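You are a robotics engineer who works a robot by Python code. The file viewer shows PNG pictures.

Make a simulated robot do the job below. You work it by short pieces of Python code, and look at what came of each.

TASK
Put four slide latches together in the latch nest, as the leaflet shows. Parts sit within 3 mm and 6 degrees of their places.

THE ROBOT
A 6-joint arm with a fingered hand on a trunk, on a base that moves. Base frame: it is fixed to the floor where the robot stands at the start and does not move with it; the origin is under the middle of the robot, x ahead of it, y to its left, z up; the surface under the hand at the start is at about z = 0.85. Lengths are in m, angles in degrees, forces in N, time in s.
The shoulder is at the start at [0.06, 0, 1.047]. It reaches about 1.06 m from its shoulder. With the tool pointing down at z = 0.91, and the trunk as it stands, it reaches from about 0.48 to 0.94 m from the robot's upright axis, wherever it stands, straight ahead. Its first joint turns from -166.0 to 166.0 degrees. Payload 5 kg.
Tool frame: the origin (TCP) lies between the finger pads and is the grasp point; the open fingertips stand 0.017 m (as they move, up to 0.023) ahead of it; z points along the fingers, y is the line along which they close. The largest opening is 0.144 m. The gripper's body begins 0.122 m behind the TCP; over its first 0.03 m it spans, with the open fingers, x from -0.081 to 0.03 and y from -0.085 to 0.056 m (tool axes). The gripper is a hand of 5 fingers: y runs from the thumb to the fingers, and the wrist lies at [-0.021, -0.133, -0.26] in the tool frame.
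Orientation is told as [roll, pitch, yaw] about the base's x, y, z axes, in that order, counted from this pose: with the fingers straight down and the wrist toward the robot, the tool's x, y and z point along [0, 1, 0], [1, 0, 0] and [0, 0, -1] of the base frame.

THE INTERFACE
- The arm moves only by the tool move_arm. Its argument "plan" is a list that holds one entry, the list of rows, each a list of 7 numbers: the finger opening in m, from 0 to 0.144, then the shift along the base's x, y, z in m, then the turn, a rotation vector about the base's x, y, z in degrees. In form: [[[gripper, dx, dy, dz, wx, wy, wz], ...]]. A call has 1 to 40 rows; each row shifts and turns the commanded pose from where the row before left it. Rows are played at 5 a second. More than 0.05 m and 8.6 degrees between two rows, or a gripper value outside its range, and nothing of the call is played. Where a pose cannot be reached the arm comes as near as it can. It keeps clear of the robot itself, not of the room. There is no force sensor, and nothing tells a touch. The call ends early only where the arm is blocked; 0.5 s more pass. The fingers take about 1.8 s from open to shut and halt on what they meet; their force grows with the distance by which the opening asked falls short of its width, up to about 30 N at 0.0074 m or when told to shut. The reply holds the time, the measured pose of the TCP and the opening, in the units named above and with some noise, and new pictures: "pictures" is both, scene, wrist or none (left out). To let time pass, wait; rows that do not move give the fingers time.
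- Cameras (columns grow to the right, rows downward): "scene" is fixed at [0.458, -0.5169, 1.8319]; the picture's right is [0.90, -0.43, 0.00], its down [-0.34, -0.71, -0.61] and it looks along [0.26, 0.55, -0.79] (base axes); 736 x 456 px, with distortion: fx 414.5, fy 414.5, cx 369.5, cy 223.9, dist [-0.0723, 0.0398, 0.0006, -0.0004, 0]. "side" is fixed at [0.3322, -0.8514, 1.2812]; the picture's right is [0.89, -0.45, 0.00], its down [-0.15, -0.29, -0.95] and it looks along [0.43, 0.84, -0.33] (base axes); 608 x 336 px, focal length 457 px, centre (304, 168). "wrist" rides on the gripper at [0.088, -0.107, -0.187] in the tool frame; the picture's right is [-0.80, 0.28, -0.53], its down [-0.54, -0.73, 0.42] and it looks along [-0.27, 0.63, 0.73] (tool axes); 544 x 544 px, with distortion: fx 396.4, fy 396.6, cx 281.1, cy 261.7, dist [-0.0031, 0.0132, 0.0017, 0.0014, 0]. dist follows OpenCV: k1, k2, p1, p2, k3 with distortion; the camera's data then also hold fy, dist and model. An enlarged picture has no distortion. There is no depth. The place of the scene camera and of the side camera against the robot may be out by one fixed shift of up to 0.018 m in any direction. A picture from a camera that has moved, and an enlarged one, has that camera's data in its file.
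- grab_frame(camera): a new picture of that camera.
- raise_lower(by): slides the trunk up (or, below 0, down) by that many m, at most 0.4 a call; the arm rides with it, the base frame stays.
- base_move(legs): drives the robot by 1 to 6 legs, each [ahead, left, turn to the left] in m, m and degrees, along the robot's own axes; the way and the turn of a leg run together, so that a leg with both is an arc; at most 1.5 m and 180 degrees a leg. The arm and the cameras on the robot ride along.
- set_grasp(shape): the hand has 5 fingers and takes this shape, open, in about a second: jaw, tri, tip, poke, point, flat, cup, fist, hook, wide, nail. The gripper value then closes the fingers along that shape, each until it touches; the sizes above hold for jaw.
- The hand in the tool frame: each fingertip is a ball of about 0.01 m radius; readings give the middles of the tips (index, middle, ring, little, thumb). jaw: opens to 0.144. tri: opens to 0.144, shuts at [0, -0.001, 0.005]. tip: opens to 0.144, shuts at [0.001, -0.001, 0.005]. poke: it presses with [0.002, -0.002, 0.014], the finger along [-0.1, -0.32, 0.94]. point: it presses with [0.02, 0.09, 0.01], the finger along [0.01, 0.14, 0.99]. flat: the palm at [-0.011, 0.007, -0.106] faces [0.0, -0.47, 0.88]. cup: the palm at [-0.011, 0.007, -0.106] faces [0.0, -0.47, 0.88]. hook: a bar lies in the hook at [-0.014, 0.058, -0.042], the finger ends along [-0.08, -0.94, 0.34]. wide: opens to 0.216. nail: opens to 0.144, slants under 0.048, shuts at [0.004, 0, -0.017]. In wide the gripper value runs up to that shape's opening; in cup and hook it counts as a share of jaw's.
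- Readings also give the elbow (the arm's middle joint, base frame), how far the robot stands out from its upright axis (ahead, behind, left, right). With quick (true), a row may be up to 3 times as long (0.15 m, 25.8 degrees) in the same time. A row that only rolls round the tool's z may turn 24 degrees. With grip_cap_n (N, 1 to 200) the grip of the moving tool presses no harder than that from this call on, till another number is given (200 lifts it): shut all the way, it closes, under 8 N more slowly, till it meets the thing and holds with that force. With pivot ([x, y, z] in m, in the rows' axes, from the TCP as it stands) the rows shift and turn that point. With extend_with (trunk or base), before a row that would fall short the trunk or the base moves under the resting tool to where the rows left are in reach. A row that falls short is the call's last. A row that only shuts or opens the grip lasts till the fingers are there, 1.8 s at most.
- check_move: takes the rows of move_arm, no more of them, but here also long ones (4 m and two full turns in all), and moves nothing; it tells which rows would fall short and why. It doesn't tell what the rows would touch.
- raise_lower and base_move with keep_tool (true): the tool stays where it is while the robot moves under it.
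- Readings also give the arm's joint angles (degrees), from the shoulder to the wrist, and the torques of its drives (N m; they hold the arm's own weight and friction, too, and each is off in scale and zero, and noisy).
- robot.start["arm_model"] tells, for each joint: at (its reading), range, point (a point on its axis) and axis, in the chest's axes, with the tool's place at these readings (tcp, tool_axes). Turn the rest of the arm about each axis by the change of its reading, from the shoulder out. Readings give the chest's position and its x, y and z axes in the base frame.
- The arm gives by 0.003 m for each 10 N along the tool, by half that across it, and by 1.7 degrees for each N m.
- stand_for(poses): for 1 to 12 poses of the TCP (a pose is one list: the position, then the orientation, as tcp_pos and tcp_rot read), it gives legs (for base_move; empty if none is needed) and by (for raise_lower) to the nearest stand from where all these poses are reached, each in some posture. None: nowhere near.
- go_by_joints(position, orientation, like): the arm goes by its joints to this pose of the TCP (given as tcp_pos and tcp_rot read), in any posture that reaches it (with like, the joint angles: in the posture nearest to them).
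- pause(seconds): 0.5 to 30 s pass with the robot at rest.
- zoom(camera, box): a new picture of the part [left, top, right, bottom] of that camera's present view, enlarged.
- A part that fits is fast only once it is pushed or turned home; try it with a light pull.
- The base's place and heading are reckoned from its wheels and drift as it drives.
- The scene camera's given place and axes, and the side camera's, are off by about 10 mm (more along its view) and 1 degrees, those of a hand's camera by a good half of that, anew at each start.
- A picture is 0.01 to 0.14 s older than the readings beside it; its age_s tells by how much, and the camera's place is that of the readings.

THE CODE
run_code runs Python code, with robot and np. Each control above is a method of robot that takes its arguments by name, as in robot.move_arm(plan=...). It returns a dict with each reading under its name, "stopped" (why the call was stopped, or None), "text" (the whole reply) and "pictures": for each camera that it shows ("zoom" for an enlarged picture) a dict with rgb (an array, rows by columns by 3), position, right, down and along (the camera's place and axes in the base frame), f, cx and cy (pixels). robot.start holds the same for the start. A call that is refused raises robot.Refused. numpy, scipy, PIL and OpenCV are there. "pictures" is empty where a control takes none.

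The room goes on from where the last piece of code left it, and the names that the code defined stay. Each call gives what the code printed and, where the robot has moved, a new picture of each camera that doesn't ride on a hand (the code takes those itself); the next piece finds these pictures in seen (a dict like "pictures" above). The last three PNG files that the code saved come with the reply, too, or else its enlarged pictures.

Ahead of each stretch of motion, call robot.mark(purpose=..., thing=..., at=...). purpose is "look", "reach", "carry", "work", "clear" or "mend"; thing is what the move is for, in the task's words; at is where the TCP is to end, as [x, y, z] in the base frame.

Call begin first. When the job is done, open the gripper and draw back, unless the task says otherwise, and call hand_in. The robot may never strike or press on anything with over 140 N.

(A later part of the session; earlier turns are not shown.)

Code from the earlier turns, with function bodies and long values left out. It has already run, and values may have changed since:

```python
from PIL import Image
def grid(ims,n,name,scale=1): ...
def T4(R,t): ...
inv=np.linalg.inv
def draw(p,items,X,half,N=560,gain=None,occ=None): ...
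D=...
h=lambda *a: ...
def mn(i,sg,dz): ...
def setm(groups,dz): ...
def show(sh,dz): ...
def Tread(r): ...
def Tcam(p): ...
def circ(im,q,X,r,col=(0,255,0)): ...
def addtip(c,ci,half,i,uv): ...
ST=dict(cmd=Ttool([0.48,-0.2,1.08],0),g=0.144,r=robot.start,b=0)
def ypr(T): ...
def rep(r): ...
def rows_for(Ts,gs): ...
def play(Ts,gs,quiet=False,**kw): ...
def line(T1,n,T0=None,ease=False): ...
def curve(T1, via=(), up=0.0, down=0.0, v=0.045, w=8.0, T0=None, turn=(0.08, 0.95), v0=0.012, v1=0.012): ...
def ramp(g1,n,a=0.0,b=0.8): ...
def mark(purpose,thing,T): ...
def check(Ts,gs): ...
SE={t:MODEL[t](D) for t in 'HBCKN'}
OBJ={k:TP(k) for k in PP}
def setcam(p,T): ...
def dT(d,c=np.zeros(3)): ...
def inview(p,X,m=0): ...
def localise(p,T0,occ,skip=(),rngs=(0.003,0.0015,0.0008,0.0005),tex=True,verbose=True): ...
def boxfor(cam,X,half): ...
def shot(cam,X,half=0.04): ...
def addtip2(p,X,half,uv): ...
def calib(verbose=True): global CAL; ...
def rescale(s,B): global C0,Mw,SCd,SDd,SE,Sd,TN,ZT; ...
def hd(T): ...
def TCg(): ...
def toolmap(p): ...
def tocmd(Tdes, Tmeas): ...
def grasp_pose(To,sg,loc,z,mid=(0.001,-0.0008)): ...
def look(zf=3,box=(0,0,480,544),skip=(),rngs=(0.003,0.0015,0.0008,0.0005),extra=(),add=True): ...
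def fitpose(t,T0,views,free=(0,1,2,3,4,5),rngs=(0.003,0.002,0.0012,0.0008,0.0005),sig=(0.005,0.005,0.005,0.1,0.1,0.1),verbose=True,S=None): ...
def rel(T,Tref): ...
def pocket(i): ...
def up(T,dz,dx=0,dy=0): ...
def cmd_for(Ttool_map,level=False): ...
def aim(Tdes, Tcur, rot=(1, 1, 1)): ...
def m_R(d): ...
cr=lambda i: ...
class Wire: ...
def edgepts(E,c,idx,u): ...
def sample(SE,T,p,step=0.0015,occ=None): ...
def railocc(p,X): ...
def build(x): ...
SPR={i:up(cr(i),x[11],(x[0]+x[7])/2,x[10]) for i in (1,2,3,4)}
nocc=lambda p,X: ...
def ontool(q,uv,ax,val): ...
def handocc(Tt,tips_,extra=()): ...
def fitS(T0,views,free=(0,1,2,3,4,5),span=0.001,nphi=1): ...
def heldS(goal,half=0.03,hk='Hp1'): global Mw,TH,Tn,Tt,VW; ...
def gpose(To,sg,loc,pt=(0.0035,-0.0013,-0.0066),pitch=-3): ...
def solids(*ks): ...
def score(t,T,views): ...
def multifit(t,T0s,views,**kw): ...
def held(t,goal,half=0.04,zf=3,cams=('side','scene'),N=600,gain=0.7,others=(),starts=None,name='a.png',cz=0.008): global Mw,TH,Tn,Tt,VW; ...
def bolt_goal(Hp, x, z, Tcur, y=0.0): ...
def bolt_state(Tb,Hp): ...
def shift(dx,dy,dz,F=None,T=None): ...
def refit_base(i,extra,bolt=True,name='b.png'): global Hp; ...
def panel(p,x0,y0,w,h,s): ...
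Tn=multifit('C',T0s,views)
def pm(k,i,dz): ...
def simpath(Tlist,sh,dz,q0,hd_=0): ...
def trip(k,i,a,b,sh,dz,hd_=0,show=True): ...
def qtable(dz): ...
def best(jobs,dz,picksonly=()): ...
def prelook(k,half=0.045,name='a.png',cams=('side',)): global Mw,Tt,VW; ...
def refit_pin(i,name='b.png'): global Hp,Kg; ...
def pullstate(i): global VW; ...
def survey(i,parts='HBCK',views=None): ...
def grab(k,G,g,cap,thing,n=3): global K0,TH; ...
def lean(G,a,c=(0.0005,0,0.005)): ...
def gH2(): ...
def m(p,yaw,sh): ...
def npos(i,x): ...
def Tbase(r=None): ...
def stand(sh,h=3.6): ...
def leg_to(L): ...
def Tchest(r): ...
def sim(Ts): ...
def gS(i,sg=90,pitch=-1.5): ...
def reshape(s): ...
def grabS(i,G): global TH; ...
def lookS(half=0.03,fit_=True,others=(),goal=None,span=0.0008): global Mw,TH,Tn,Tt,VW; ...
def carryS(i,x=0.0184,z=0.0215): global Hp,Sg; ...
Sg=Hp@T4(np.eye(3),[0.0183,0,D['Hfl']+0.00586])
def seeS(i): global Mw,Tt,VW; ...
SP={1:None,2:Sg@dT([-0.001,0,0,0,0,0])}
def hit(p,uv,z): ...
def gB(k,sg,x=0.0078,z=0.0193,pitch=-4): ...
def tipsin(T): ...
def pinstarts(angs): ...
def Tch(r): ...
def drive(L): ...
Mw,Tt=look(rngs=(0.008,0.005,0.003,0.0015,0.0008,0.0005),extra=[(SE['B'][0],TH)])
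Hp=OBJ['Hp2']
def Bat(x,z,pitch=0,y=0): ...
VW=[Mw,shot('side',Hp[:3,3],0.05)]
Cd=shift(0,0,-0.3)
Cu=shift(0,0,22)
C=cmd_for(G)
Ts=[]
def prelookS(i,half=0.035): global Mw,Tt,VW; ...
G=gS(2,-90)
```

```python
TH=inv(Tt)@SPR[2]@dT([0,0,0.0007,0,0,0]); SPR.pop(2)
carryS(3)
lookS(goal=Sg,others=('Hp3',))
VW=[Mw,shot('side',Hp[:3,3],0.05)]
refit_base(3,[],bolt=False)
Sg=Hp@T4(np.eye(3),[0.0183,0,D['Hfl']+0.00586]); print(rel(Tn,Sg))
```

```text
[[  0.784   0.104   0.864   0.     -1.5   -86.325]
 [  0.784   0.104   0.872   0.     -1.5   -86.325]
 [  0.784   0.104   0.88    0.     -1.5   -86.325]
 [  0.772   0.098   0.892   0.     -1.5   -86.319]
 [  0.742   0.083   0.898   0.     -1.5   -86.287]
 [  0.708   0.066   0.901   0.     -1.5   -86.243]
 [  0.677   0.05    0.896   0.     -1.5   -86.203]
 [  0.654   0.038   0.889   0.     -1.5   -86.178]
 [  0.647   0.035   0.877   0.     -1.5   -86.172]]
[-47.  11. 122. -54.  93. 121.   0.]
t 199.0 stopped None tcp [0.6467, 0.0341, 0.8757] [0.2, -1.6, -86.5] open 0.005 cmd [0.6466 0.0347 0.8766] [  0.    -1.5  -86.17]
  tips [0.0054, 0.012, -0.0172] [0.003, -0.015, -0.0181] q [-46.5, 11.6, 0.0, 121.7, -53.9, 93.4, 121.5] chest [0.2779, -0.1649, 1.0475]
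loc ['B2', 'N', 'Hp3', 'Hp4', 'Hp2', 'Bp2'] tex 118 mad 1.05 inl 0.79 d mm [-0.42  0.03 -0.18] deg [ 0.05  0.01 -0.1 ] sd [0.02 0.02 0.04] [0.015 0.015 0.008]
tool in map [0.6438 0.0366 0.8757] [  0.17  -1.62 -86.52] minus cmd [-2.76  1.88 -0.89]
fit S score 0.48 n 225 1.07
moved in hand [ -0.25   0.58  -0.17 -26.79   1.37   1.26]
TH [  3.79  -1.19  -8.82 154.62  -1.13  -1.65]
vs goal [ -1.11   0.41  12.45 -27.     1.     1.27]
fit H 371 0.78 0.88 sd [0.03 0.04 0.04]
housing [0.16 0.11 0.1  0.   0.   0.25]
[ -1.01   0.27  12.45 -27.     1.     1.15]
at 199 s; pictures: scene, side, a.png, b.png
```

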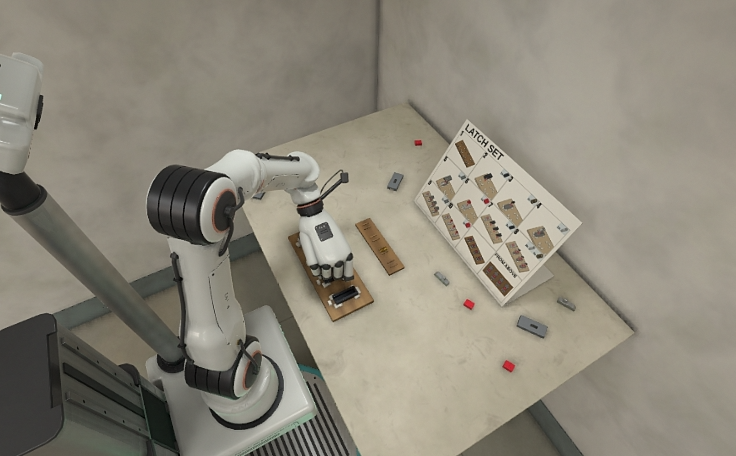

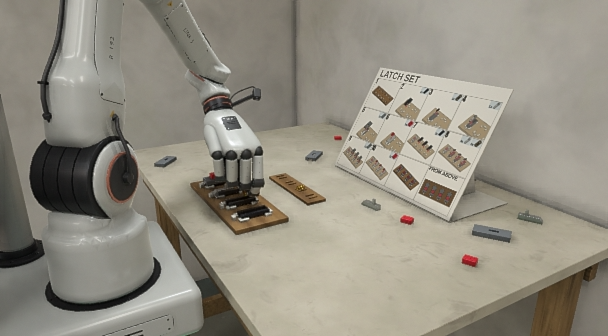

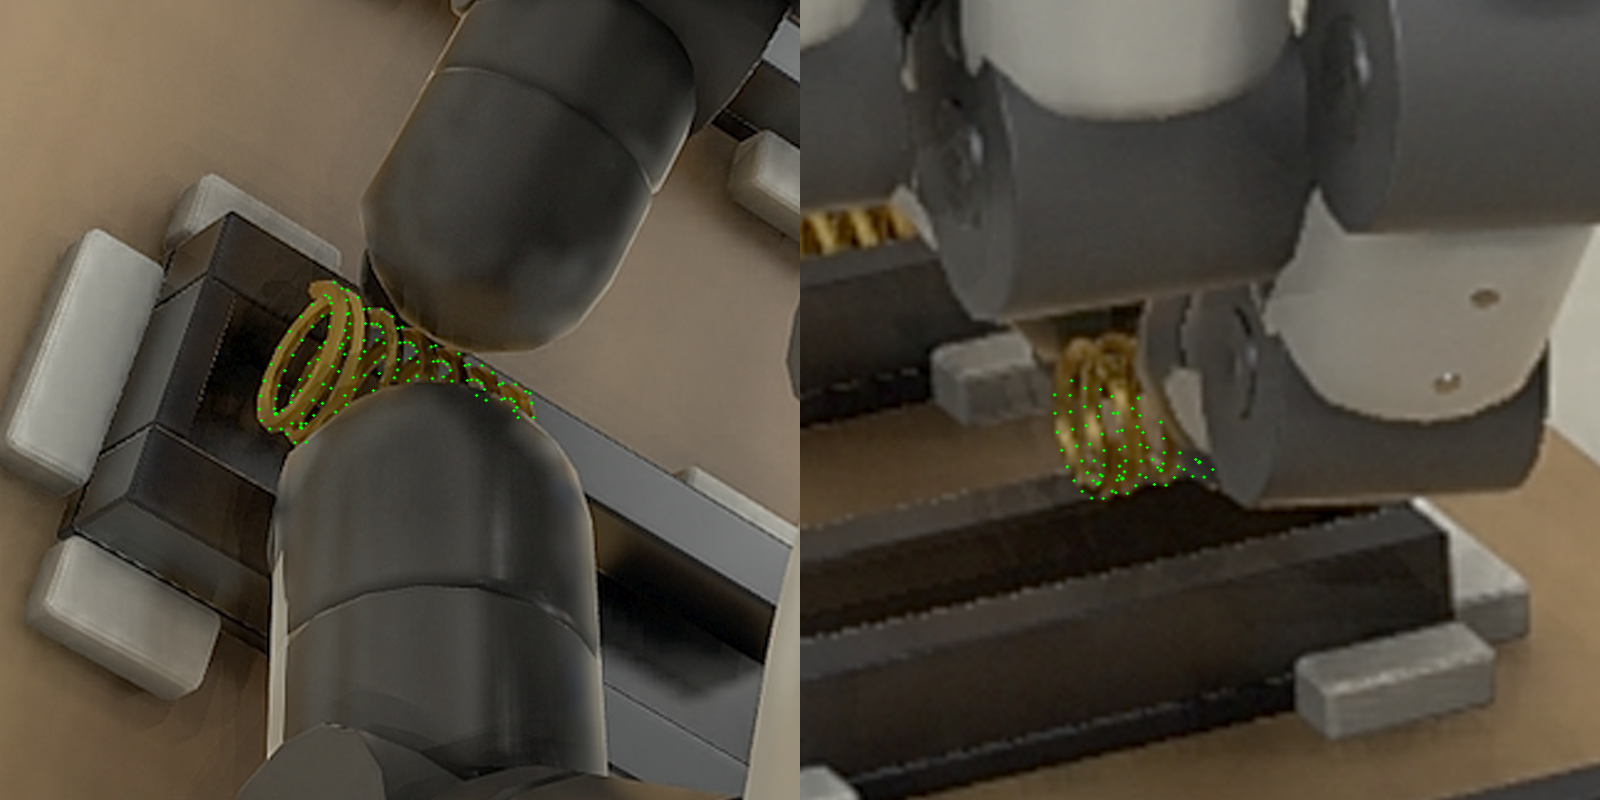

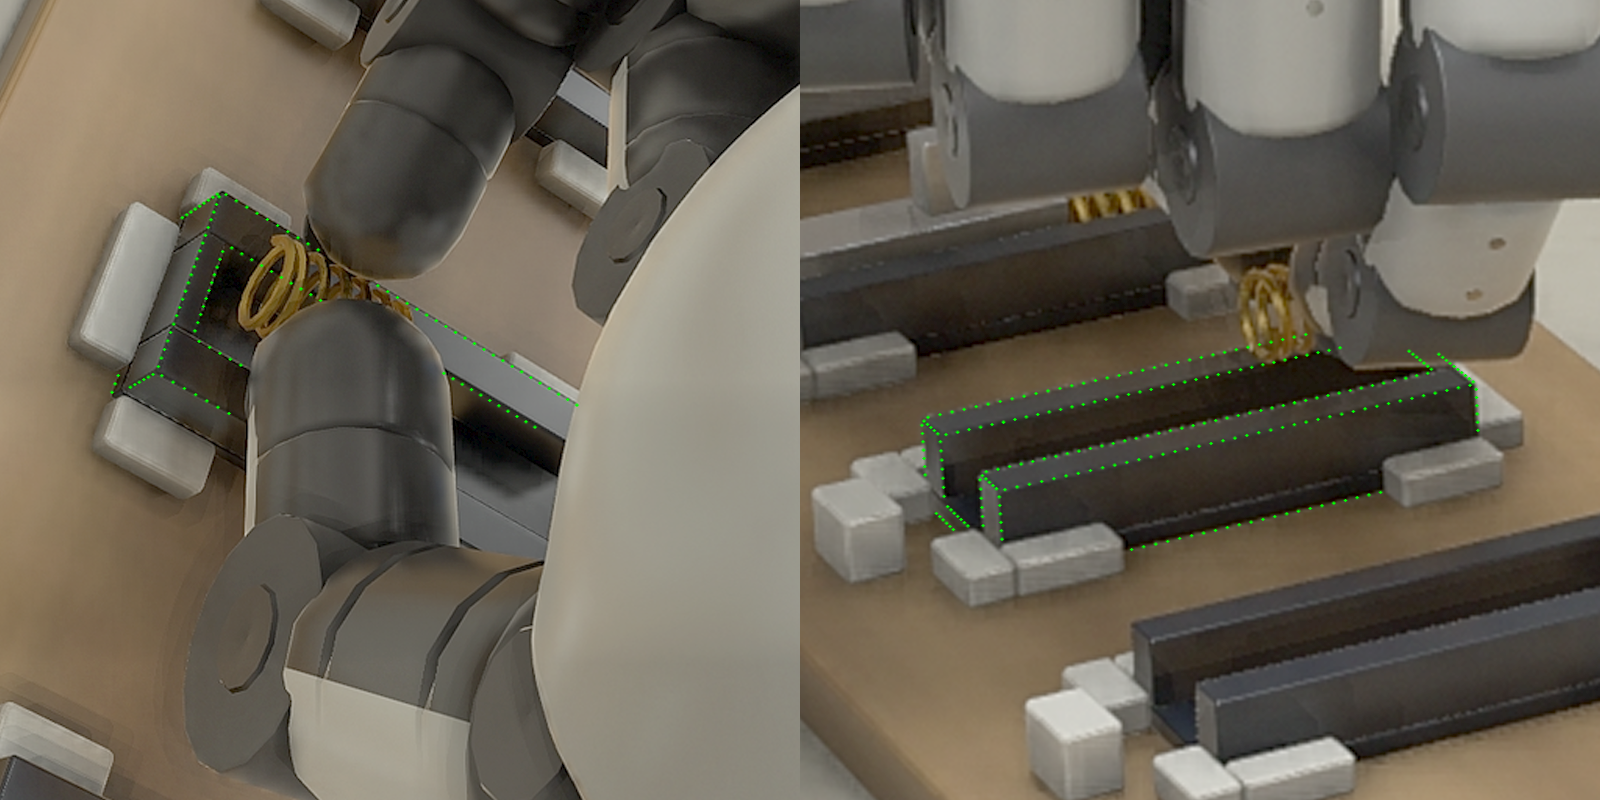

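```python
play([shift(0.6,-0.2,-2.5),shift(0.6,-0.2,-4.7),shift(0.6,-0.2,-6.4)],[0.0]*3)
lookS(goal=Sg,others=('Hp3',),span=0.0004)
```

```text
t 199.8 stopped None tcp [0.6471, 0.0341, 0.8694] [-0.1, -1.6, -86.7] open 0.005 cmd [0.6472 0.0345 0.8702] [  0.    -1.5  -86.17]
  tips [0.0054, 0.012, -0.0172] [0.003, -0.015, -0.0181] q [-46.3, 12.3, 0.0, 121.7, -53.6, 92.6, 122.0] chest [0.2779, -0.1649, 1.0475]
loc ['B2', 'N', 'Hp3', 'Hp4', 'Hp2', 'Bp2'] tex 126 mad 1.00 inl 0.82 d mm [ 0.17 -0.28  0.17] deg [-0.02 -0.05 -0.01] sd [0.02 0.02 0.04] [0.015 0.015 0.008]
tool in map [0.6445 0.0363 0.8698] [ -0.02  -1.67 -86.61] minus cmd [-2.67  1.76 -0.39]
fit S score 0.53 n 215 1.05
moved in hand [ 0.25  0.2   0.37 13.19 -0.68 -0.55]
TH [  4.04  -1.54  -9.06 167.8   -0.28  -1.44]
vs goal [ -0.05   0.3    6.78 -13.87   0.35   0.87]
at 200 s; pictures: scene, side, a.png
```

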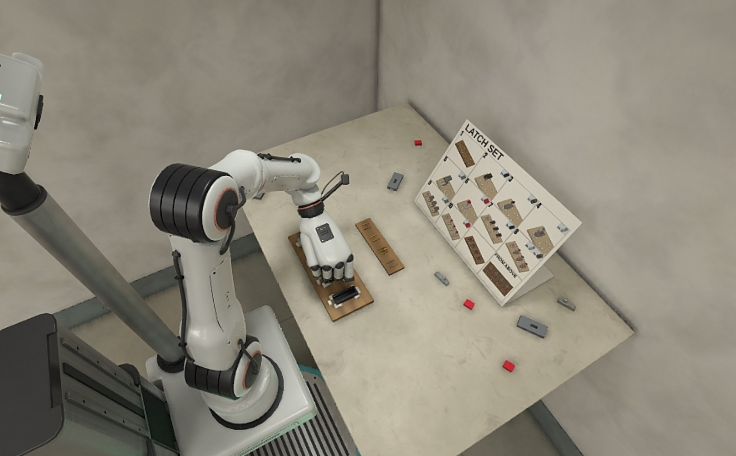

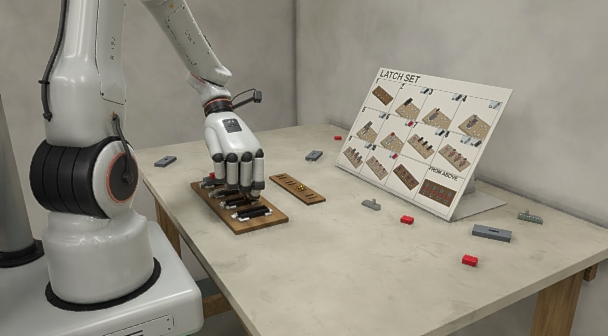

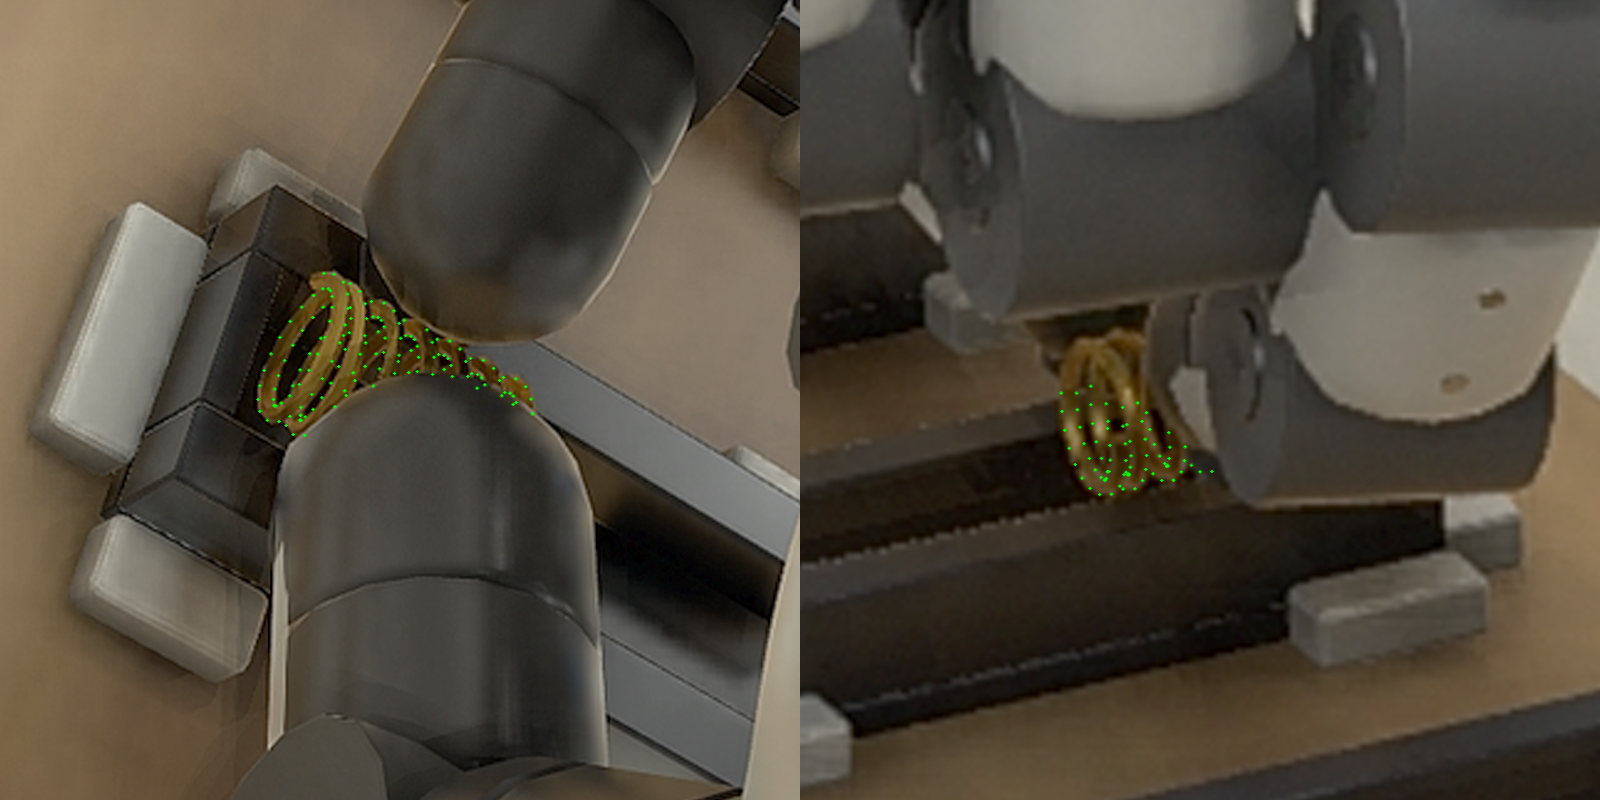

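```python
Cd=shift(0.15,-0.1,-0.7)
play([Cd],[0.0],quiet=True)
mark('clear','spring',shift(0,0,25))
play([Cd],[0.017])
seeS(3)
```

```text
t 202.0 stopped None tcp [0.6477, 0.033, 0.8692] [0.1, -1.6, -86.6] open 0.0169 cmd [0.6473 0.0344 0.8695] [  0.    -1.5  -86.17]
  tips [0.0036, 0.0191, -0.0151] [0.0034, -0.0199, -0.0184] q [-46.3, 12.4, 0.0, 121.7, -53.6, 92.3, 122.1] chest [0.2779, -0.1649, 1.0475]
loc ['B2', 'N', 'Hp3', 'Hp4', 'Hp2', 'Bp2'] tex 94 mad 1.01 inl 0.79 d mm [ 1.66 -0.41  0.75] deg [-0.11  0.01  0.01] sd [0.02 0.02 0.04] [0.015 0.016 0.009]
tool in map [0.6453 0.036  0.8688] [  0.05  -1.65 -86.56] minus cmd [-2.07  1.62 -0.69]
at 202 s; pictures: scene, side, a.png
```

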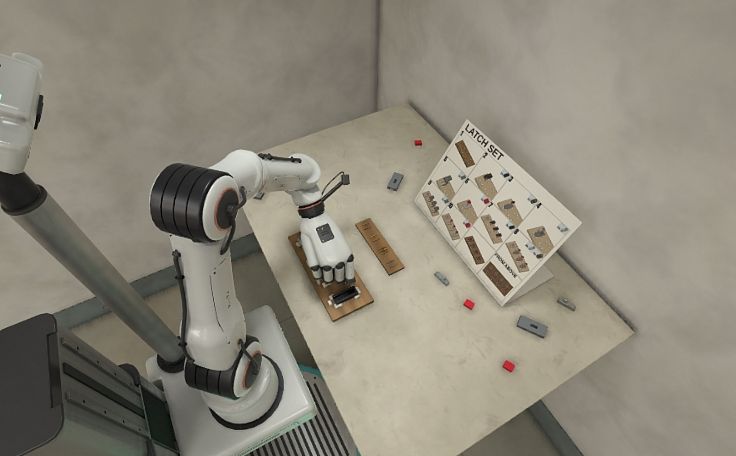

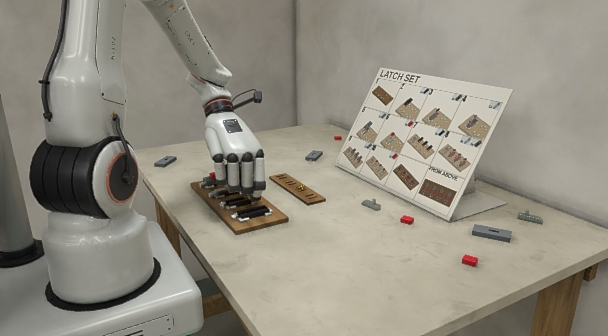

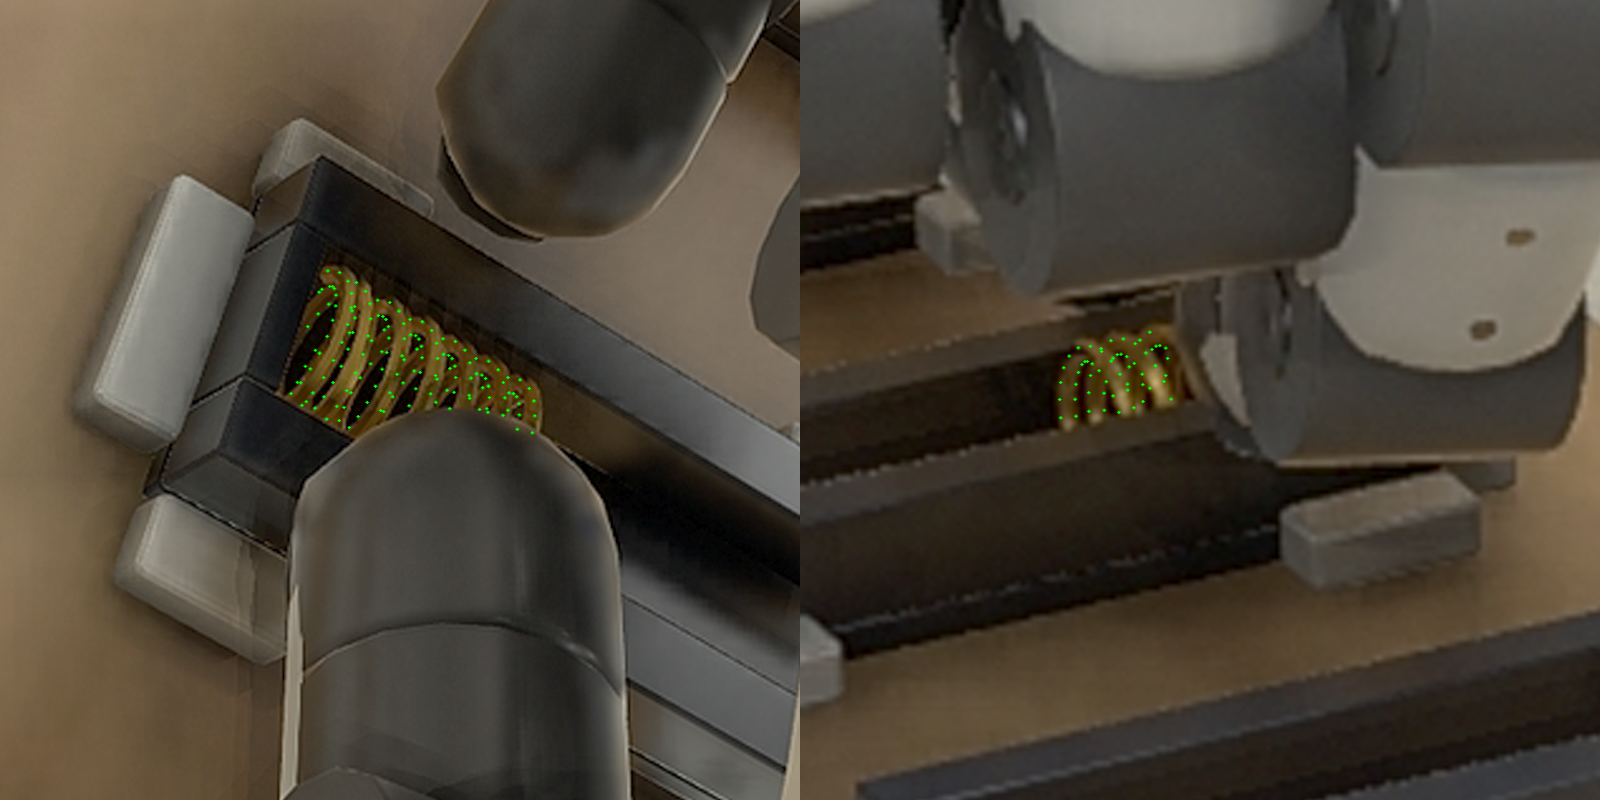

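```python
SP[3]=Sg.copy()
OFF=np.array([0.0022,-0.0018,0.0006])
G=gS(3,-90); G[:3,3]-=G[:3,0]*0.0004
C=cmd_for(G); C[2,3]+=0.02
Cu=shift(0,0,9); Ts=[Cu]+curve(C,up=0.015,down=0.014,T0=Cu,v0=0.015,v=0.04)
print(np.array([np.r_[T[:3,3],ypr(T)] for T in Ts]).round(3))
mark('reach','spring',cmd_for(G))
play(Ts,[0.017]*len(Ts))
prelookS(3)
```

```text
[[  0.647   0.034   0.878   0.     -1.5   -86.172]
 [  0.661   0.036   0.887   0.     -1.5   -86.178]
 [  0.69    0.04    0.891   0.     -1.5   -86.209]
 [  0.724   0.045   0.892   0.     -1.5   -86.255]
 [  0.755   0.049   0.889   0.     -1.5   -86.295]
 [  0.777   0.052   0.885   0.     -1.5   -86.319]
 [  0.788   0.054   0.878   0.     -1.5   -86.325]]
t 204.4 stopped None tcp [0.7887, 0.053, 0.8763] [0.1, -1.6, -86.6] open 0.017 cmd [0.7876 0.0537 0.8775] [  0.    -1.5  -86.32]
  tips [0.0036, 0.0191, -0.0151] [0.0034, -0.0199, -0.0184] q [-36.3, 26.9, 0.0, 99.3, -59.9, 96.8, 109.5] chest [0.2784, -0.1648, 1.0475]
loc ['B2', 'K1', 'K2', 'N', 'R'] tex 113 mad 0.75 inl 0.94 d mm [ 1.36 -0.87  0.11] deg [0.04 0.02 0.03] sd [0.03 0.03 0.04] [0.01  0.019 0.009]
tool in map [0.7861 0.0552 0.8767] [ -0.07  -1.6  -86.54] minus cmd [-1.53  1.49 -0.88]
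at 204 s; pictures: scene, side, a.png
```

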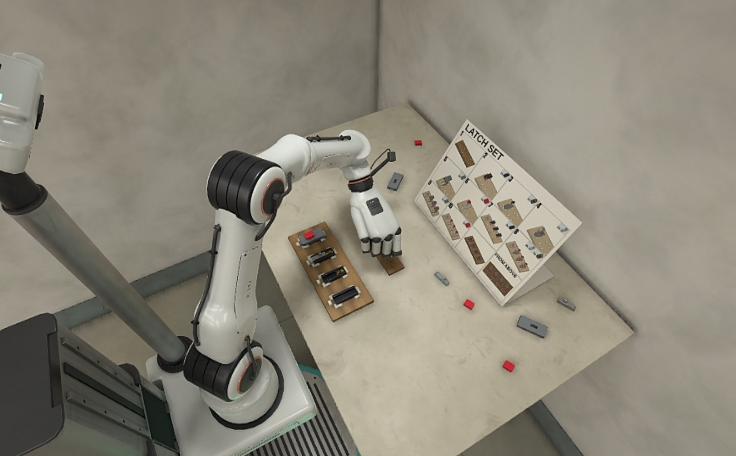

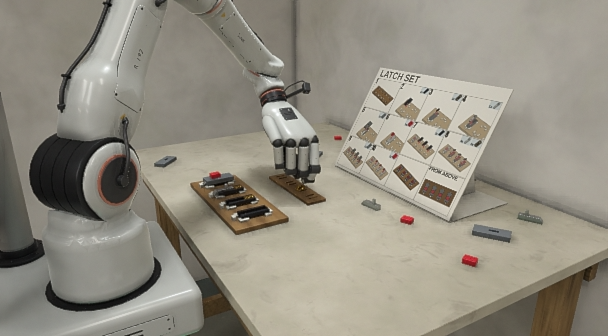

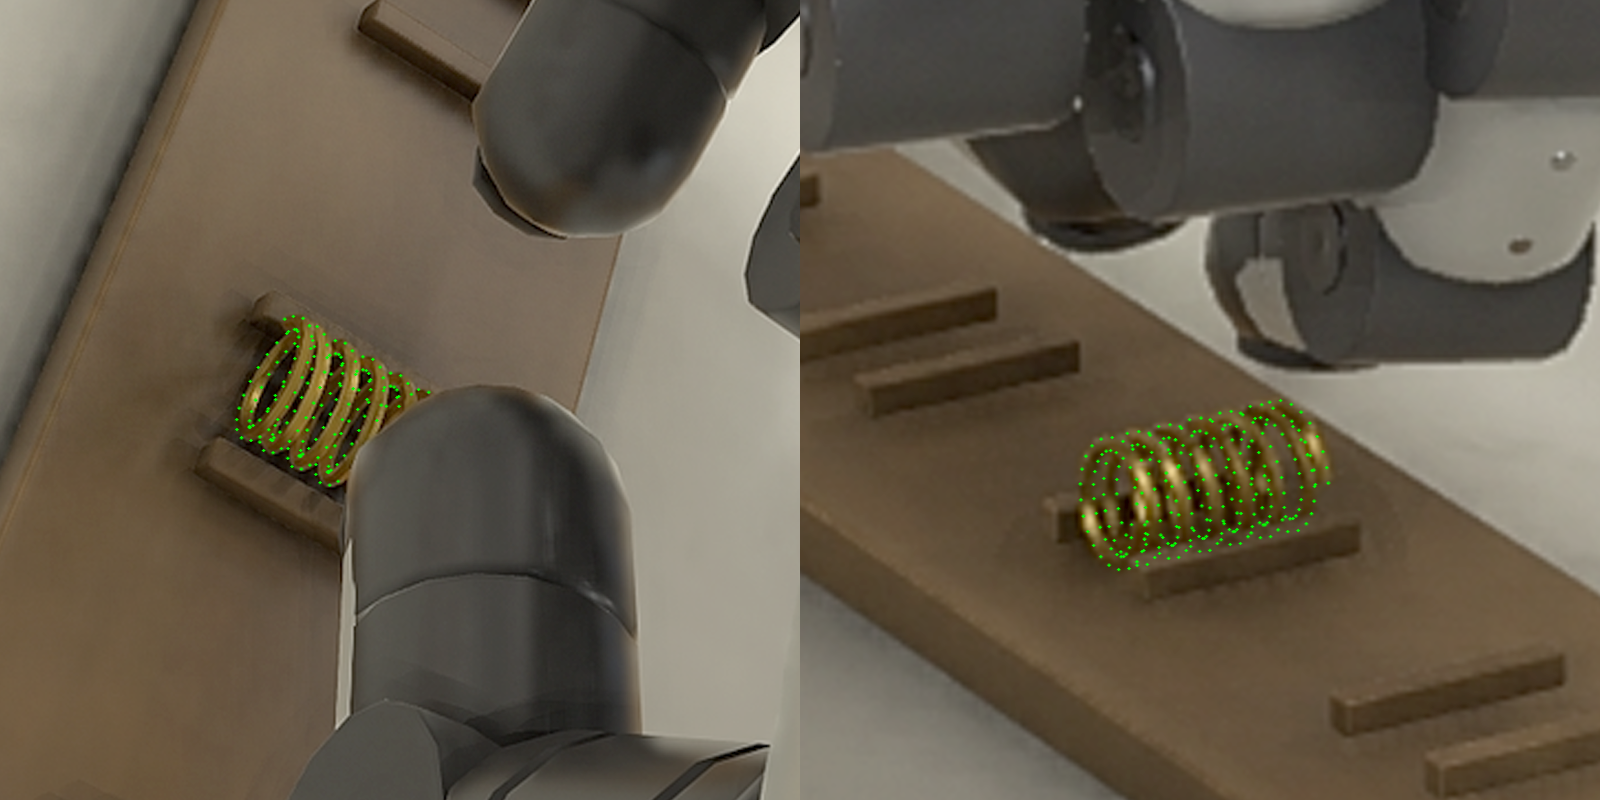

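```python
grabS(3,G)
lookS(fit_=False,goal=SPR[3]); shutil_=None
Image.open('a.png').save('c.png')
f=np.array(ST['r']['fingertips']); gap=f[0,1]-f[4,1]; print('gap',gap)
if 0.0255<gap<0.0295:
    TH=inv(Tt)@SPR[3]@dT([0,0,0.0007,0,0,0]); SPR.pop(3)
    carryS(4,x=0.019)
    lookS(goal=Sg,others=('Hp4',))
    VW=[Mw,shot('side',Hp[:3,3],0.05)]
    refit_base(4,[],bolt=False)
    Sg=Hp@T4(np.eye(3),[0.0183,0,D['Hfl']+0.00586]); print(rel(Tn,Sg))
```

```text
t 206.7 stopped None tcp [0.7865, 0.0534, 0.857] [-0.1, -1.7, -86.6] open 0.0036 cmd [0.7869 0.054  0.8578] [  0.    -1.5  -86.32]
  tips [0.005, 0.0107, -0.0148] [0.0029, -0.0149, -0.0168] q [-36.4, 28.4, 0.0, 100.1, -58.9, 94.3, 111.9] chest [0.2784, -0.1648, 1.0475]
loc ['B2', 'K1', 'K2', 'N', 'R'] tex 111 mad 0.72 inl 0.95 d mm [ 1.01 -0.17  0.79] deg [-0.   -0.1  -0.03] sd [0.02 0.03 0.04] [0.01  0.019 0.009]
tool in map [0.7844 0.0556 0.8574] [ -0.06  -1.59 -86.57] minus cmd [-2.56  1.61 -0.4 ]
TH [   4.     -1.19   -8.3  -178.5     0.      0.  ]
vs goal [-1.    0.19  0.47 -0.09  0.06 -0.25]
gap 0.025599999999999998
[[  0.787   0.054   0.864   0.     -1.5   -86.325]
 [  0.787   0.054   0.872   0.     -1.5   -86.325]
 [  0.787   0.054   0.88    0.     -1.5   -86.325]
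 [  0.775   0.046   0.893   0.     -1.5   -86.324]
 [  0.745   0.027   0.899   0.     -1.5   -86.316]
 [  0.712   0.006   0.901   0.     -1.5   -86.305]
 [  0.681  -0.015   0.896   0.     -1.5   -86.295]
 [  0.658  -0.03    0.89    0.     -1.5   -86.289]
 [  0.651  -0.034   0.877  -0.     -1.5   -86.287]]
[-40.   5. 130. -56.  88. 120.   0.]
t 209.7 stopped None tcp [0.6505, -0.0345, 0.876] [0.0, -1.7, -86.6] open 0.0034 cmd [ 0.6506 -0.0344  0.8768] [ -0.    -1.5  -86.29]
  tips [0.005, 0.0107, -0.0148] [0.0029, -0.0149, -0.0168] q [-39.3, 5.1, 0.0, 129.9, -55.8, 88.4, 119.6] chest [0.2779, -0.1652, 1.0475]
loc ['N', 'Hp3', 'Hp4'] tex 124 mad 1.14 inl 0.75 d mm [1.05 0.58 0.16] deg [0.04 0.01 0.01] sd [0.02 0.02 0.04] [0.018 0.02  0.01 ]
tool in map [ 0.6483 -0.0331  0.8763] [ -0.05  -1.61 -86.58] minus cmd [-2.35  1.34 -0.54]
fit S score 0.49 n 182 1.13
moved in hand [ -0.     0.53  -0.23 -14.48  -0.18   1.34]
TH [  5.    -1.54  -8.31 167.11   0.28  -1.58]
vs goal [  0.18   0.24  12.53 -14.49  -0.19   1.3 ]
fit H 350 0.74 0.94 sd [0.03 0.04 0.05]
housing [-0.47  0.88  0.1   0.    0.   -0.12]
[  0.83   0.2   12.53 -14.49  -0.19   1.43]
at 210 s; pictures: scene, side, c.png, a.png, b.png
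```

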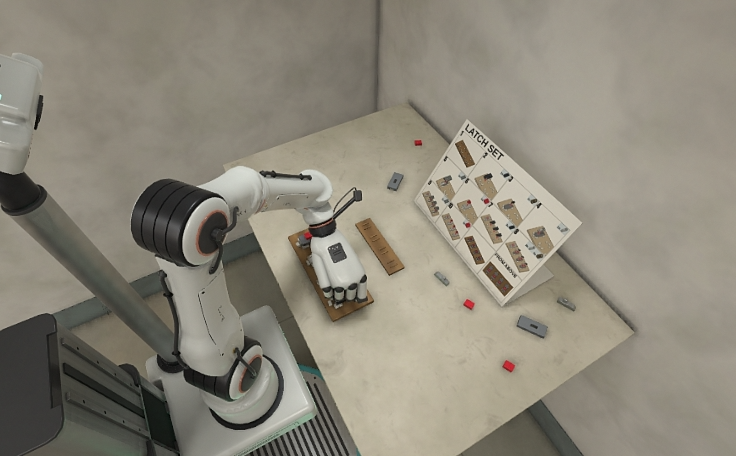

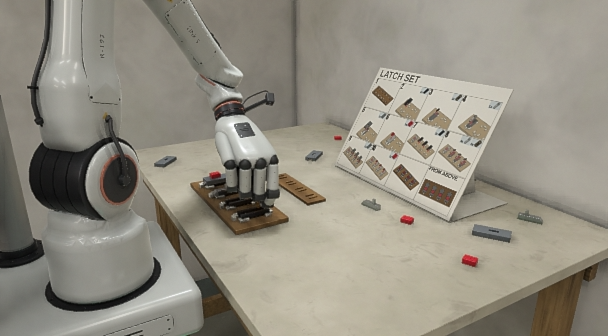

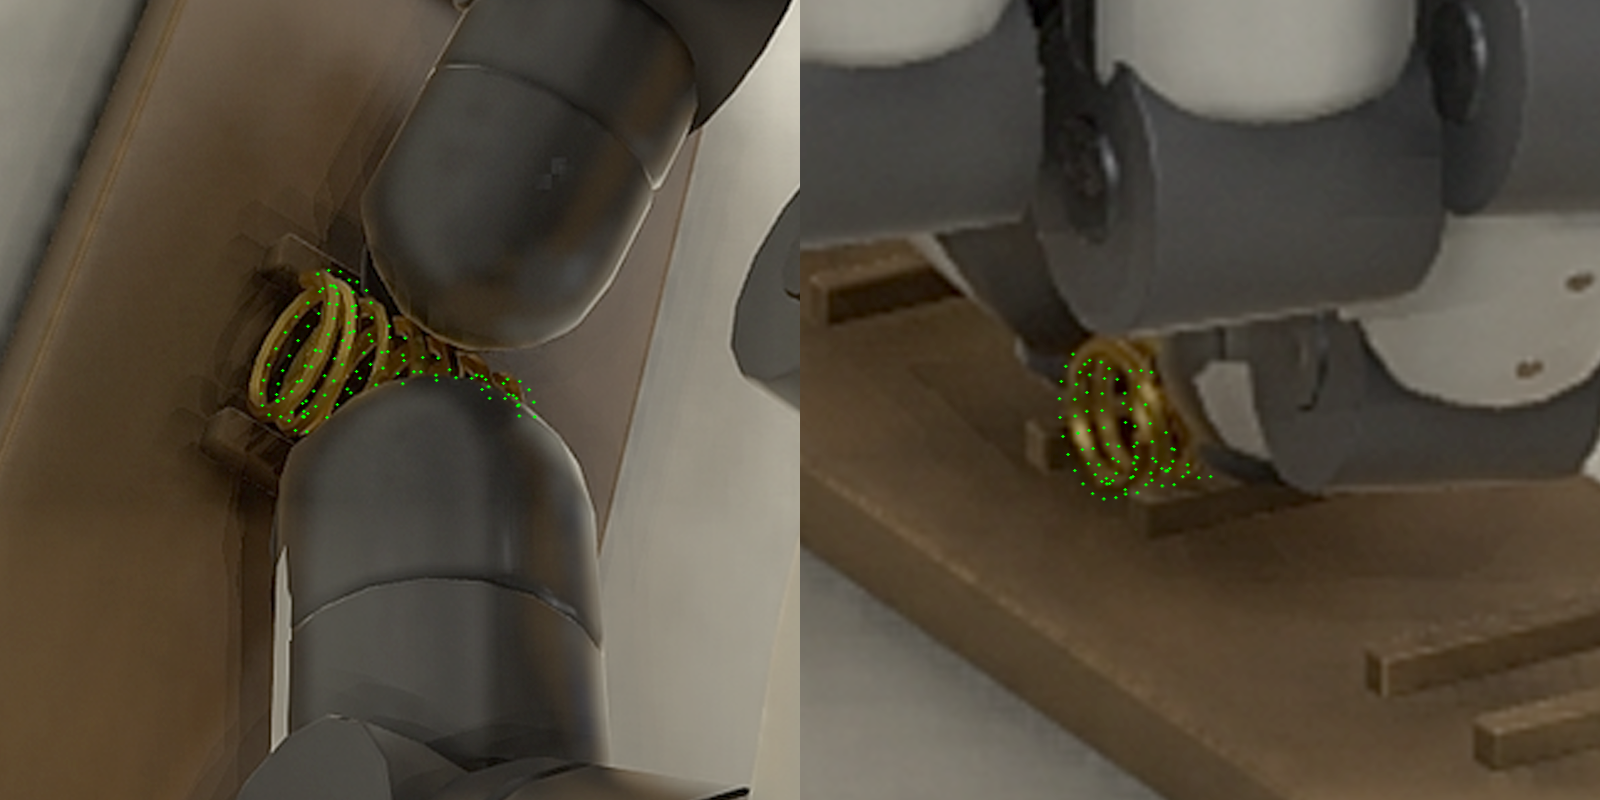

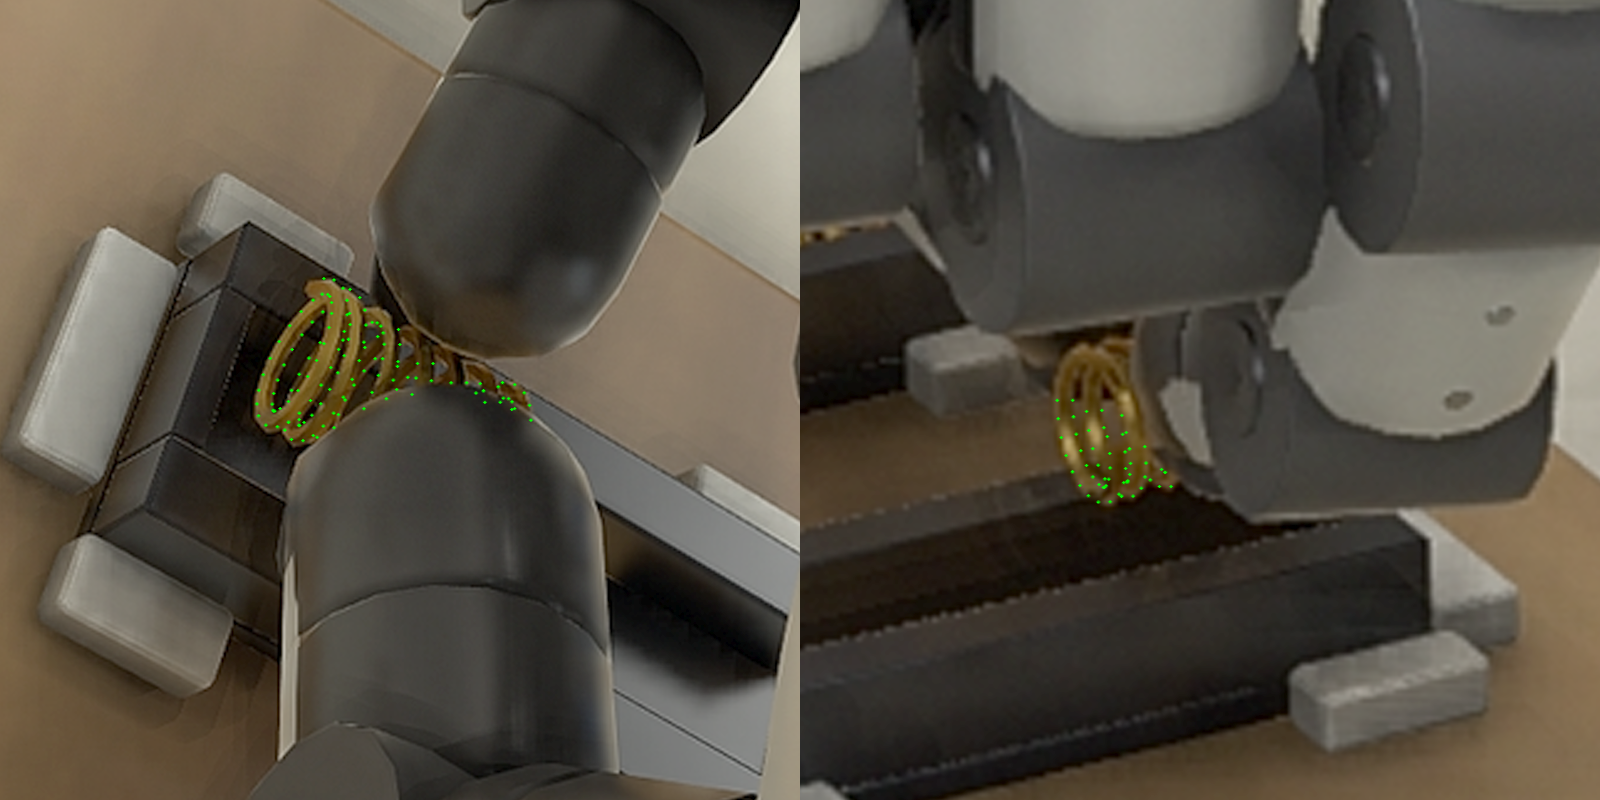

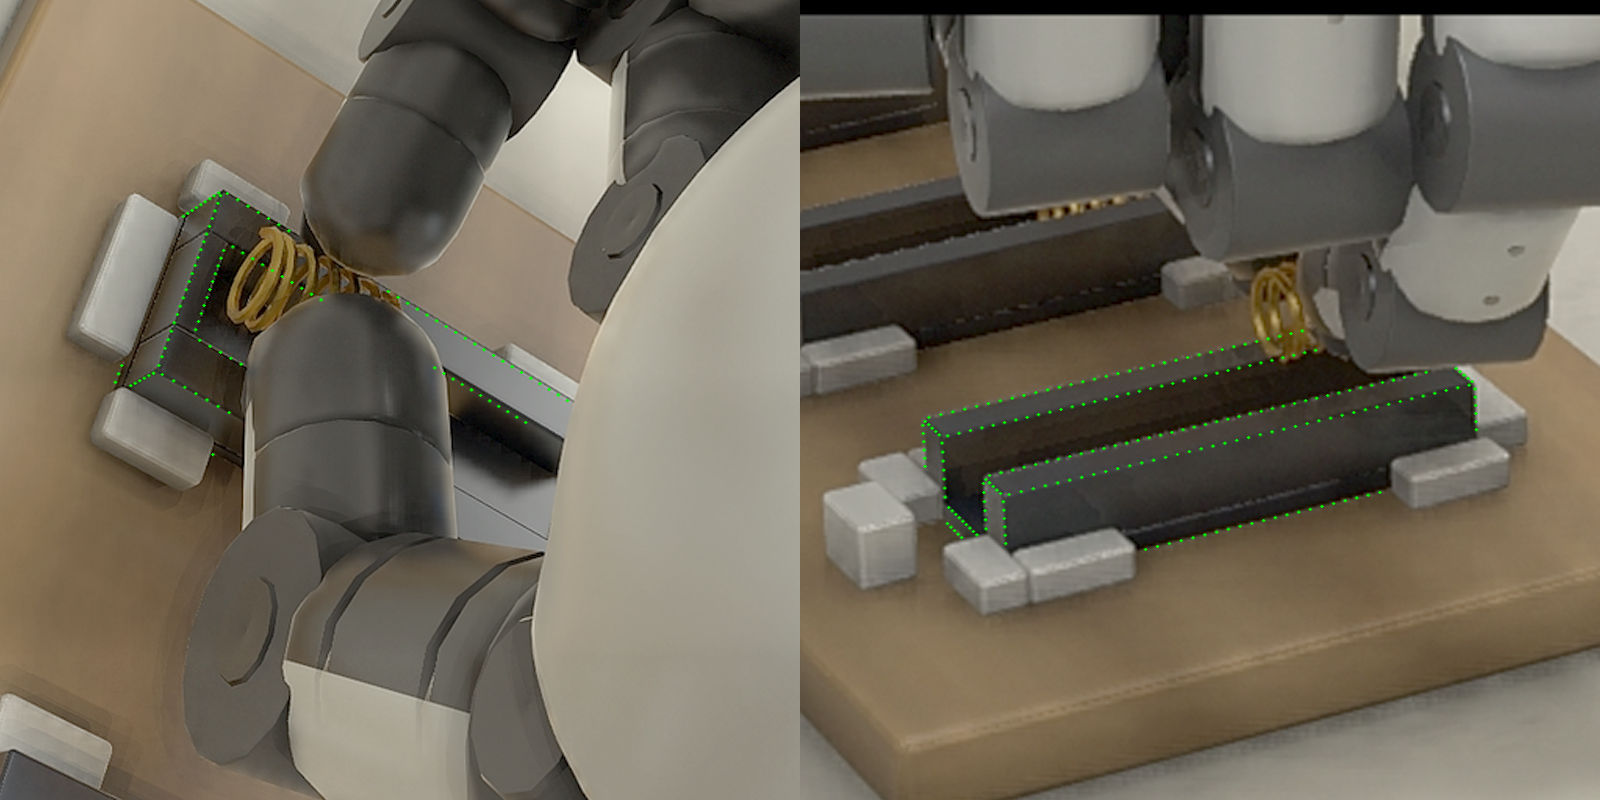

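```python
play([shift(-1.1,-0.1,-2.2),shift(-1.1,-0.1,-4.8),shift(-1.1,-0.1,-7.0)],[0.0]*3)
lookS(goal=Sg,others=('Hp4',),span=0.0004)
```

```text
t 210.6 stopped None tcp [0.65, -0.0333, 0.8686] [0.0, -1.8, -86.7] open 0.0034 cmd [ 0.6496 -0.0346  0.8698] [ -0.    -1.5  -86.29]
  tips [0.005, 0.0107, -0.0148] [0.0029, -0.0149, -0.0168] q [-39.5, 5.8, 0.0, 130.3, -55.5, 87.3, 120.8] chest [0.2779, -0.1652, 1.0475]
loc ['N', 'Hp3', 'Hp4'] tex 83 mad 0.98 inl 0.79 d mm [ 0.44 -0.59 -0.05] deg [ 0.09 -0.01 -0.01] sd [0.02 0.02 0.04] [0.021 0.019 0.012]
tool in map [ 0.6472 -0.0327  0.8695] [ -0.05  -1.67 -86.63] minus cmd [-2.37  1.86 -0.36]
fit S score 0.53 n 167 0.89
moved in hand [0.12 0.09 0.1  9.15 0.36 0.48]
TH [  5.12  -1.66  -8.39 176.26  -0.18  -1.97]
vs goal [-0.13  0.74  5.78 -5.4   0.29  1.76]
at 211 s; pictures: scene, side, a.png
```

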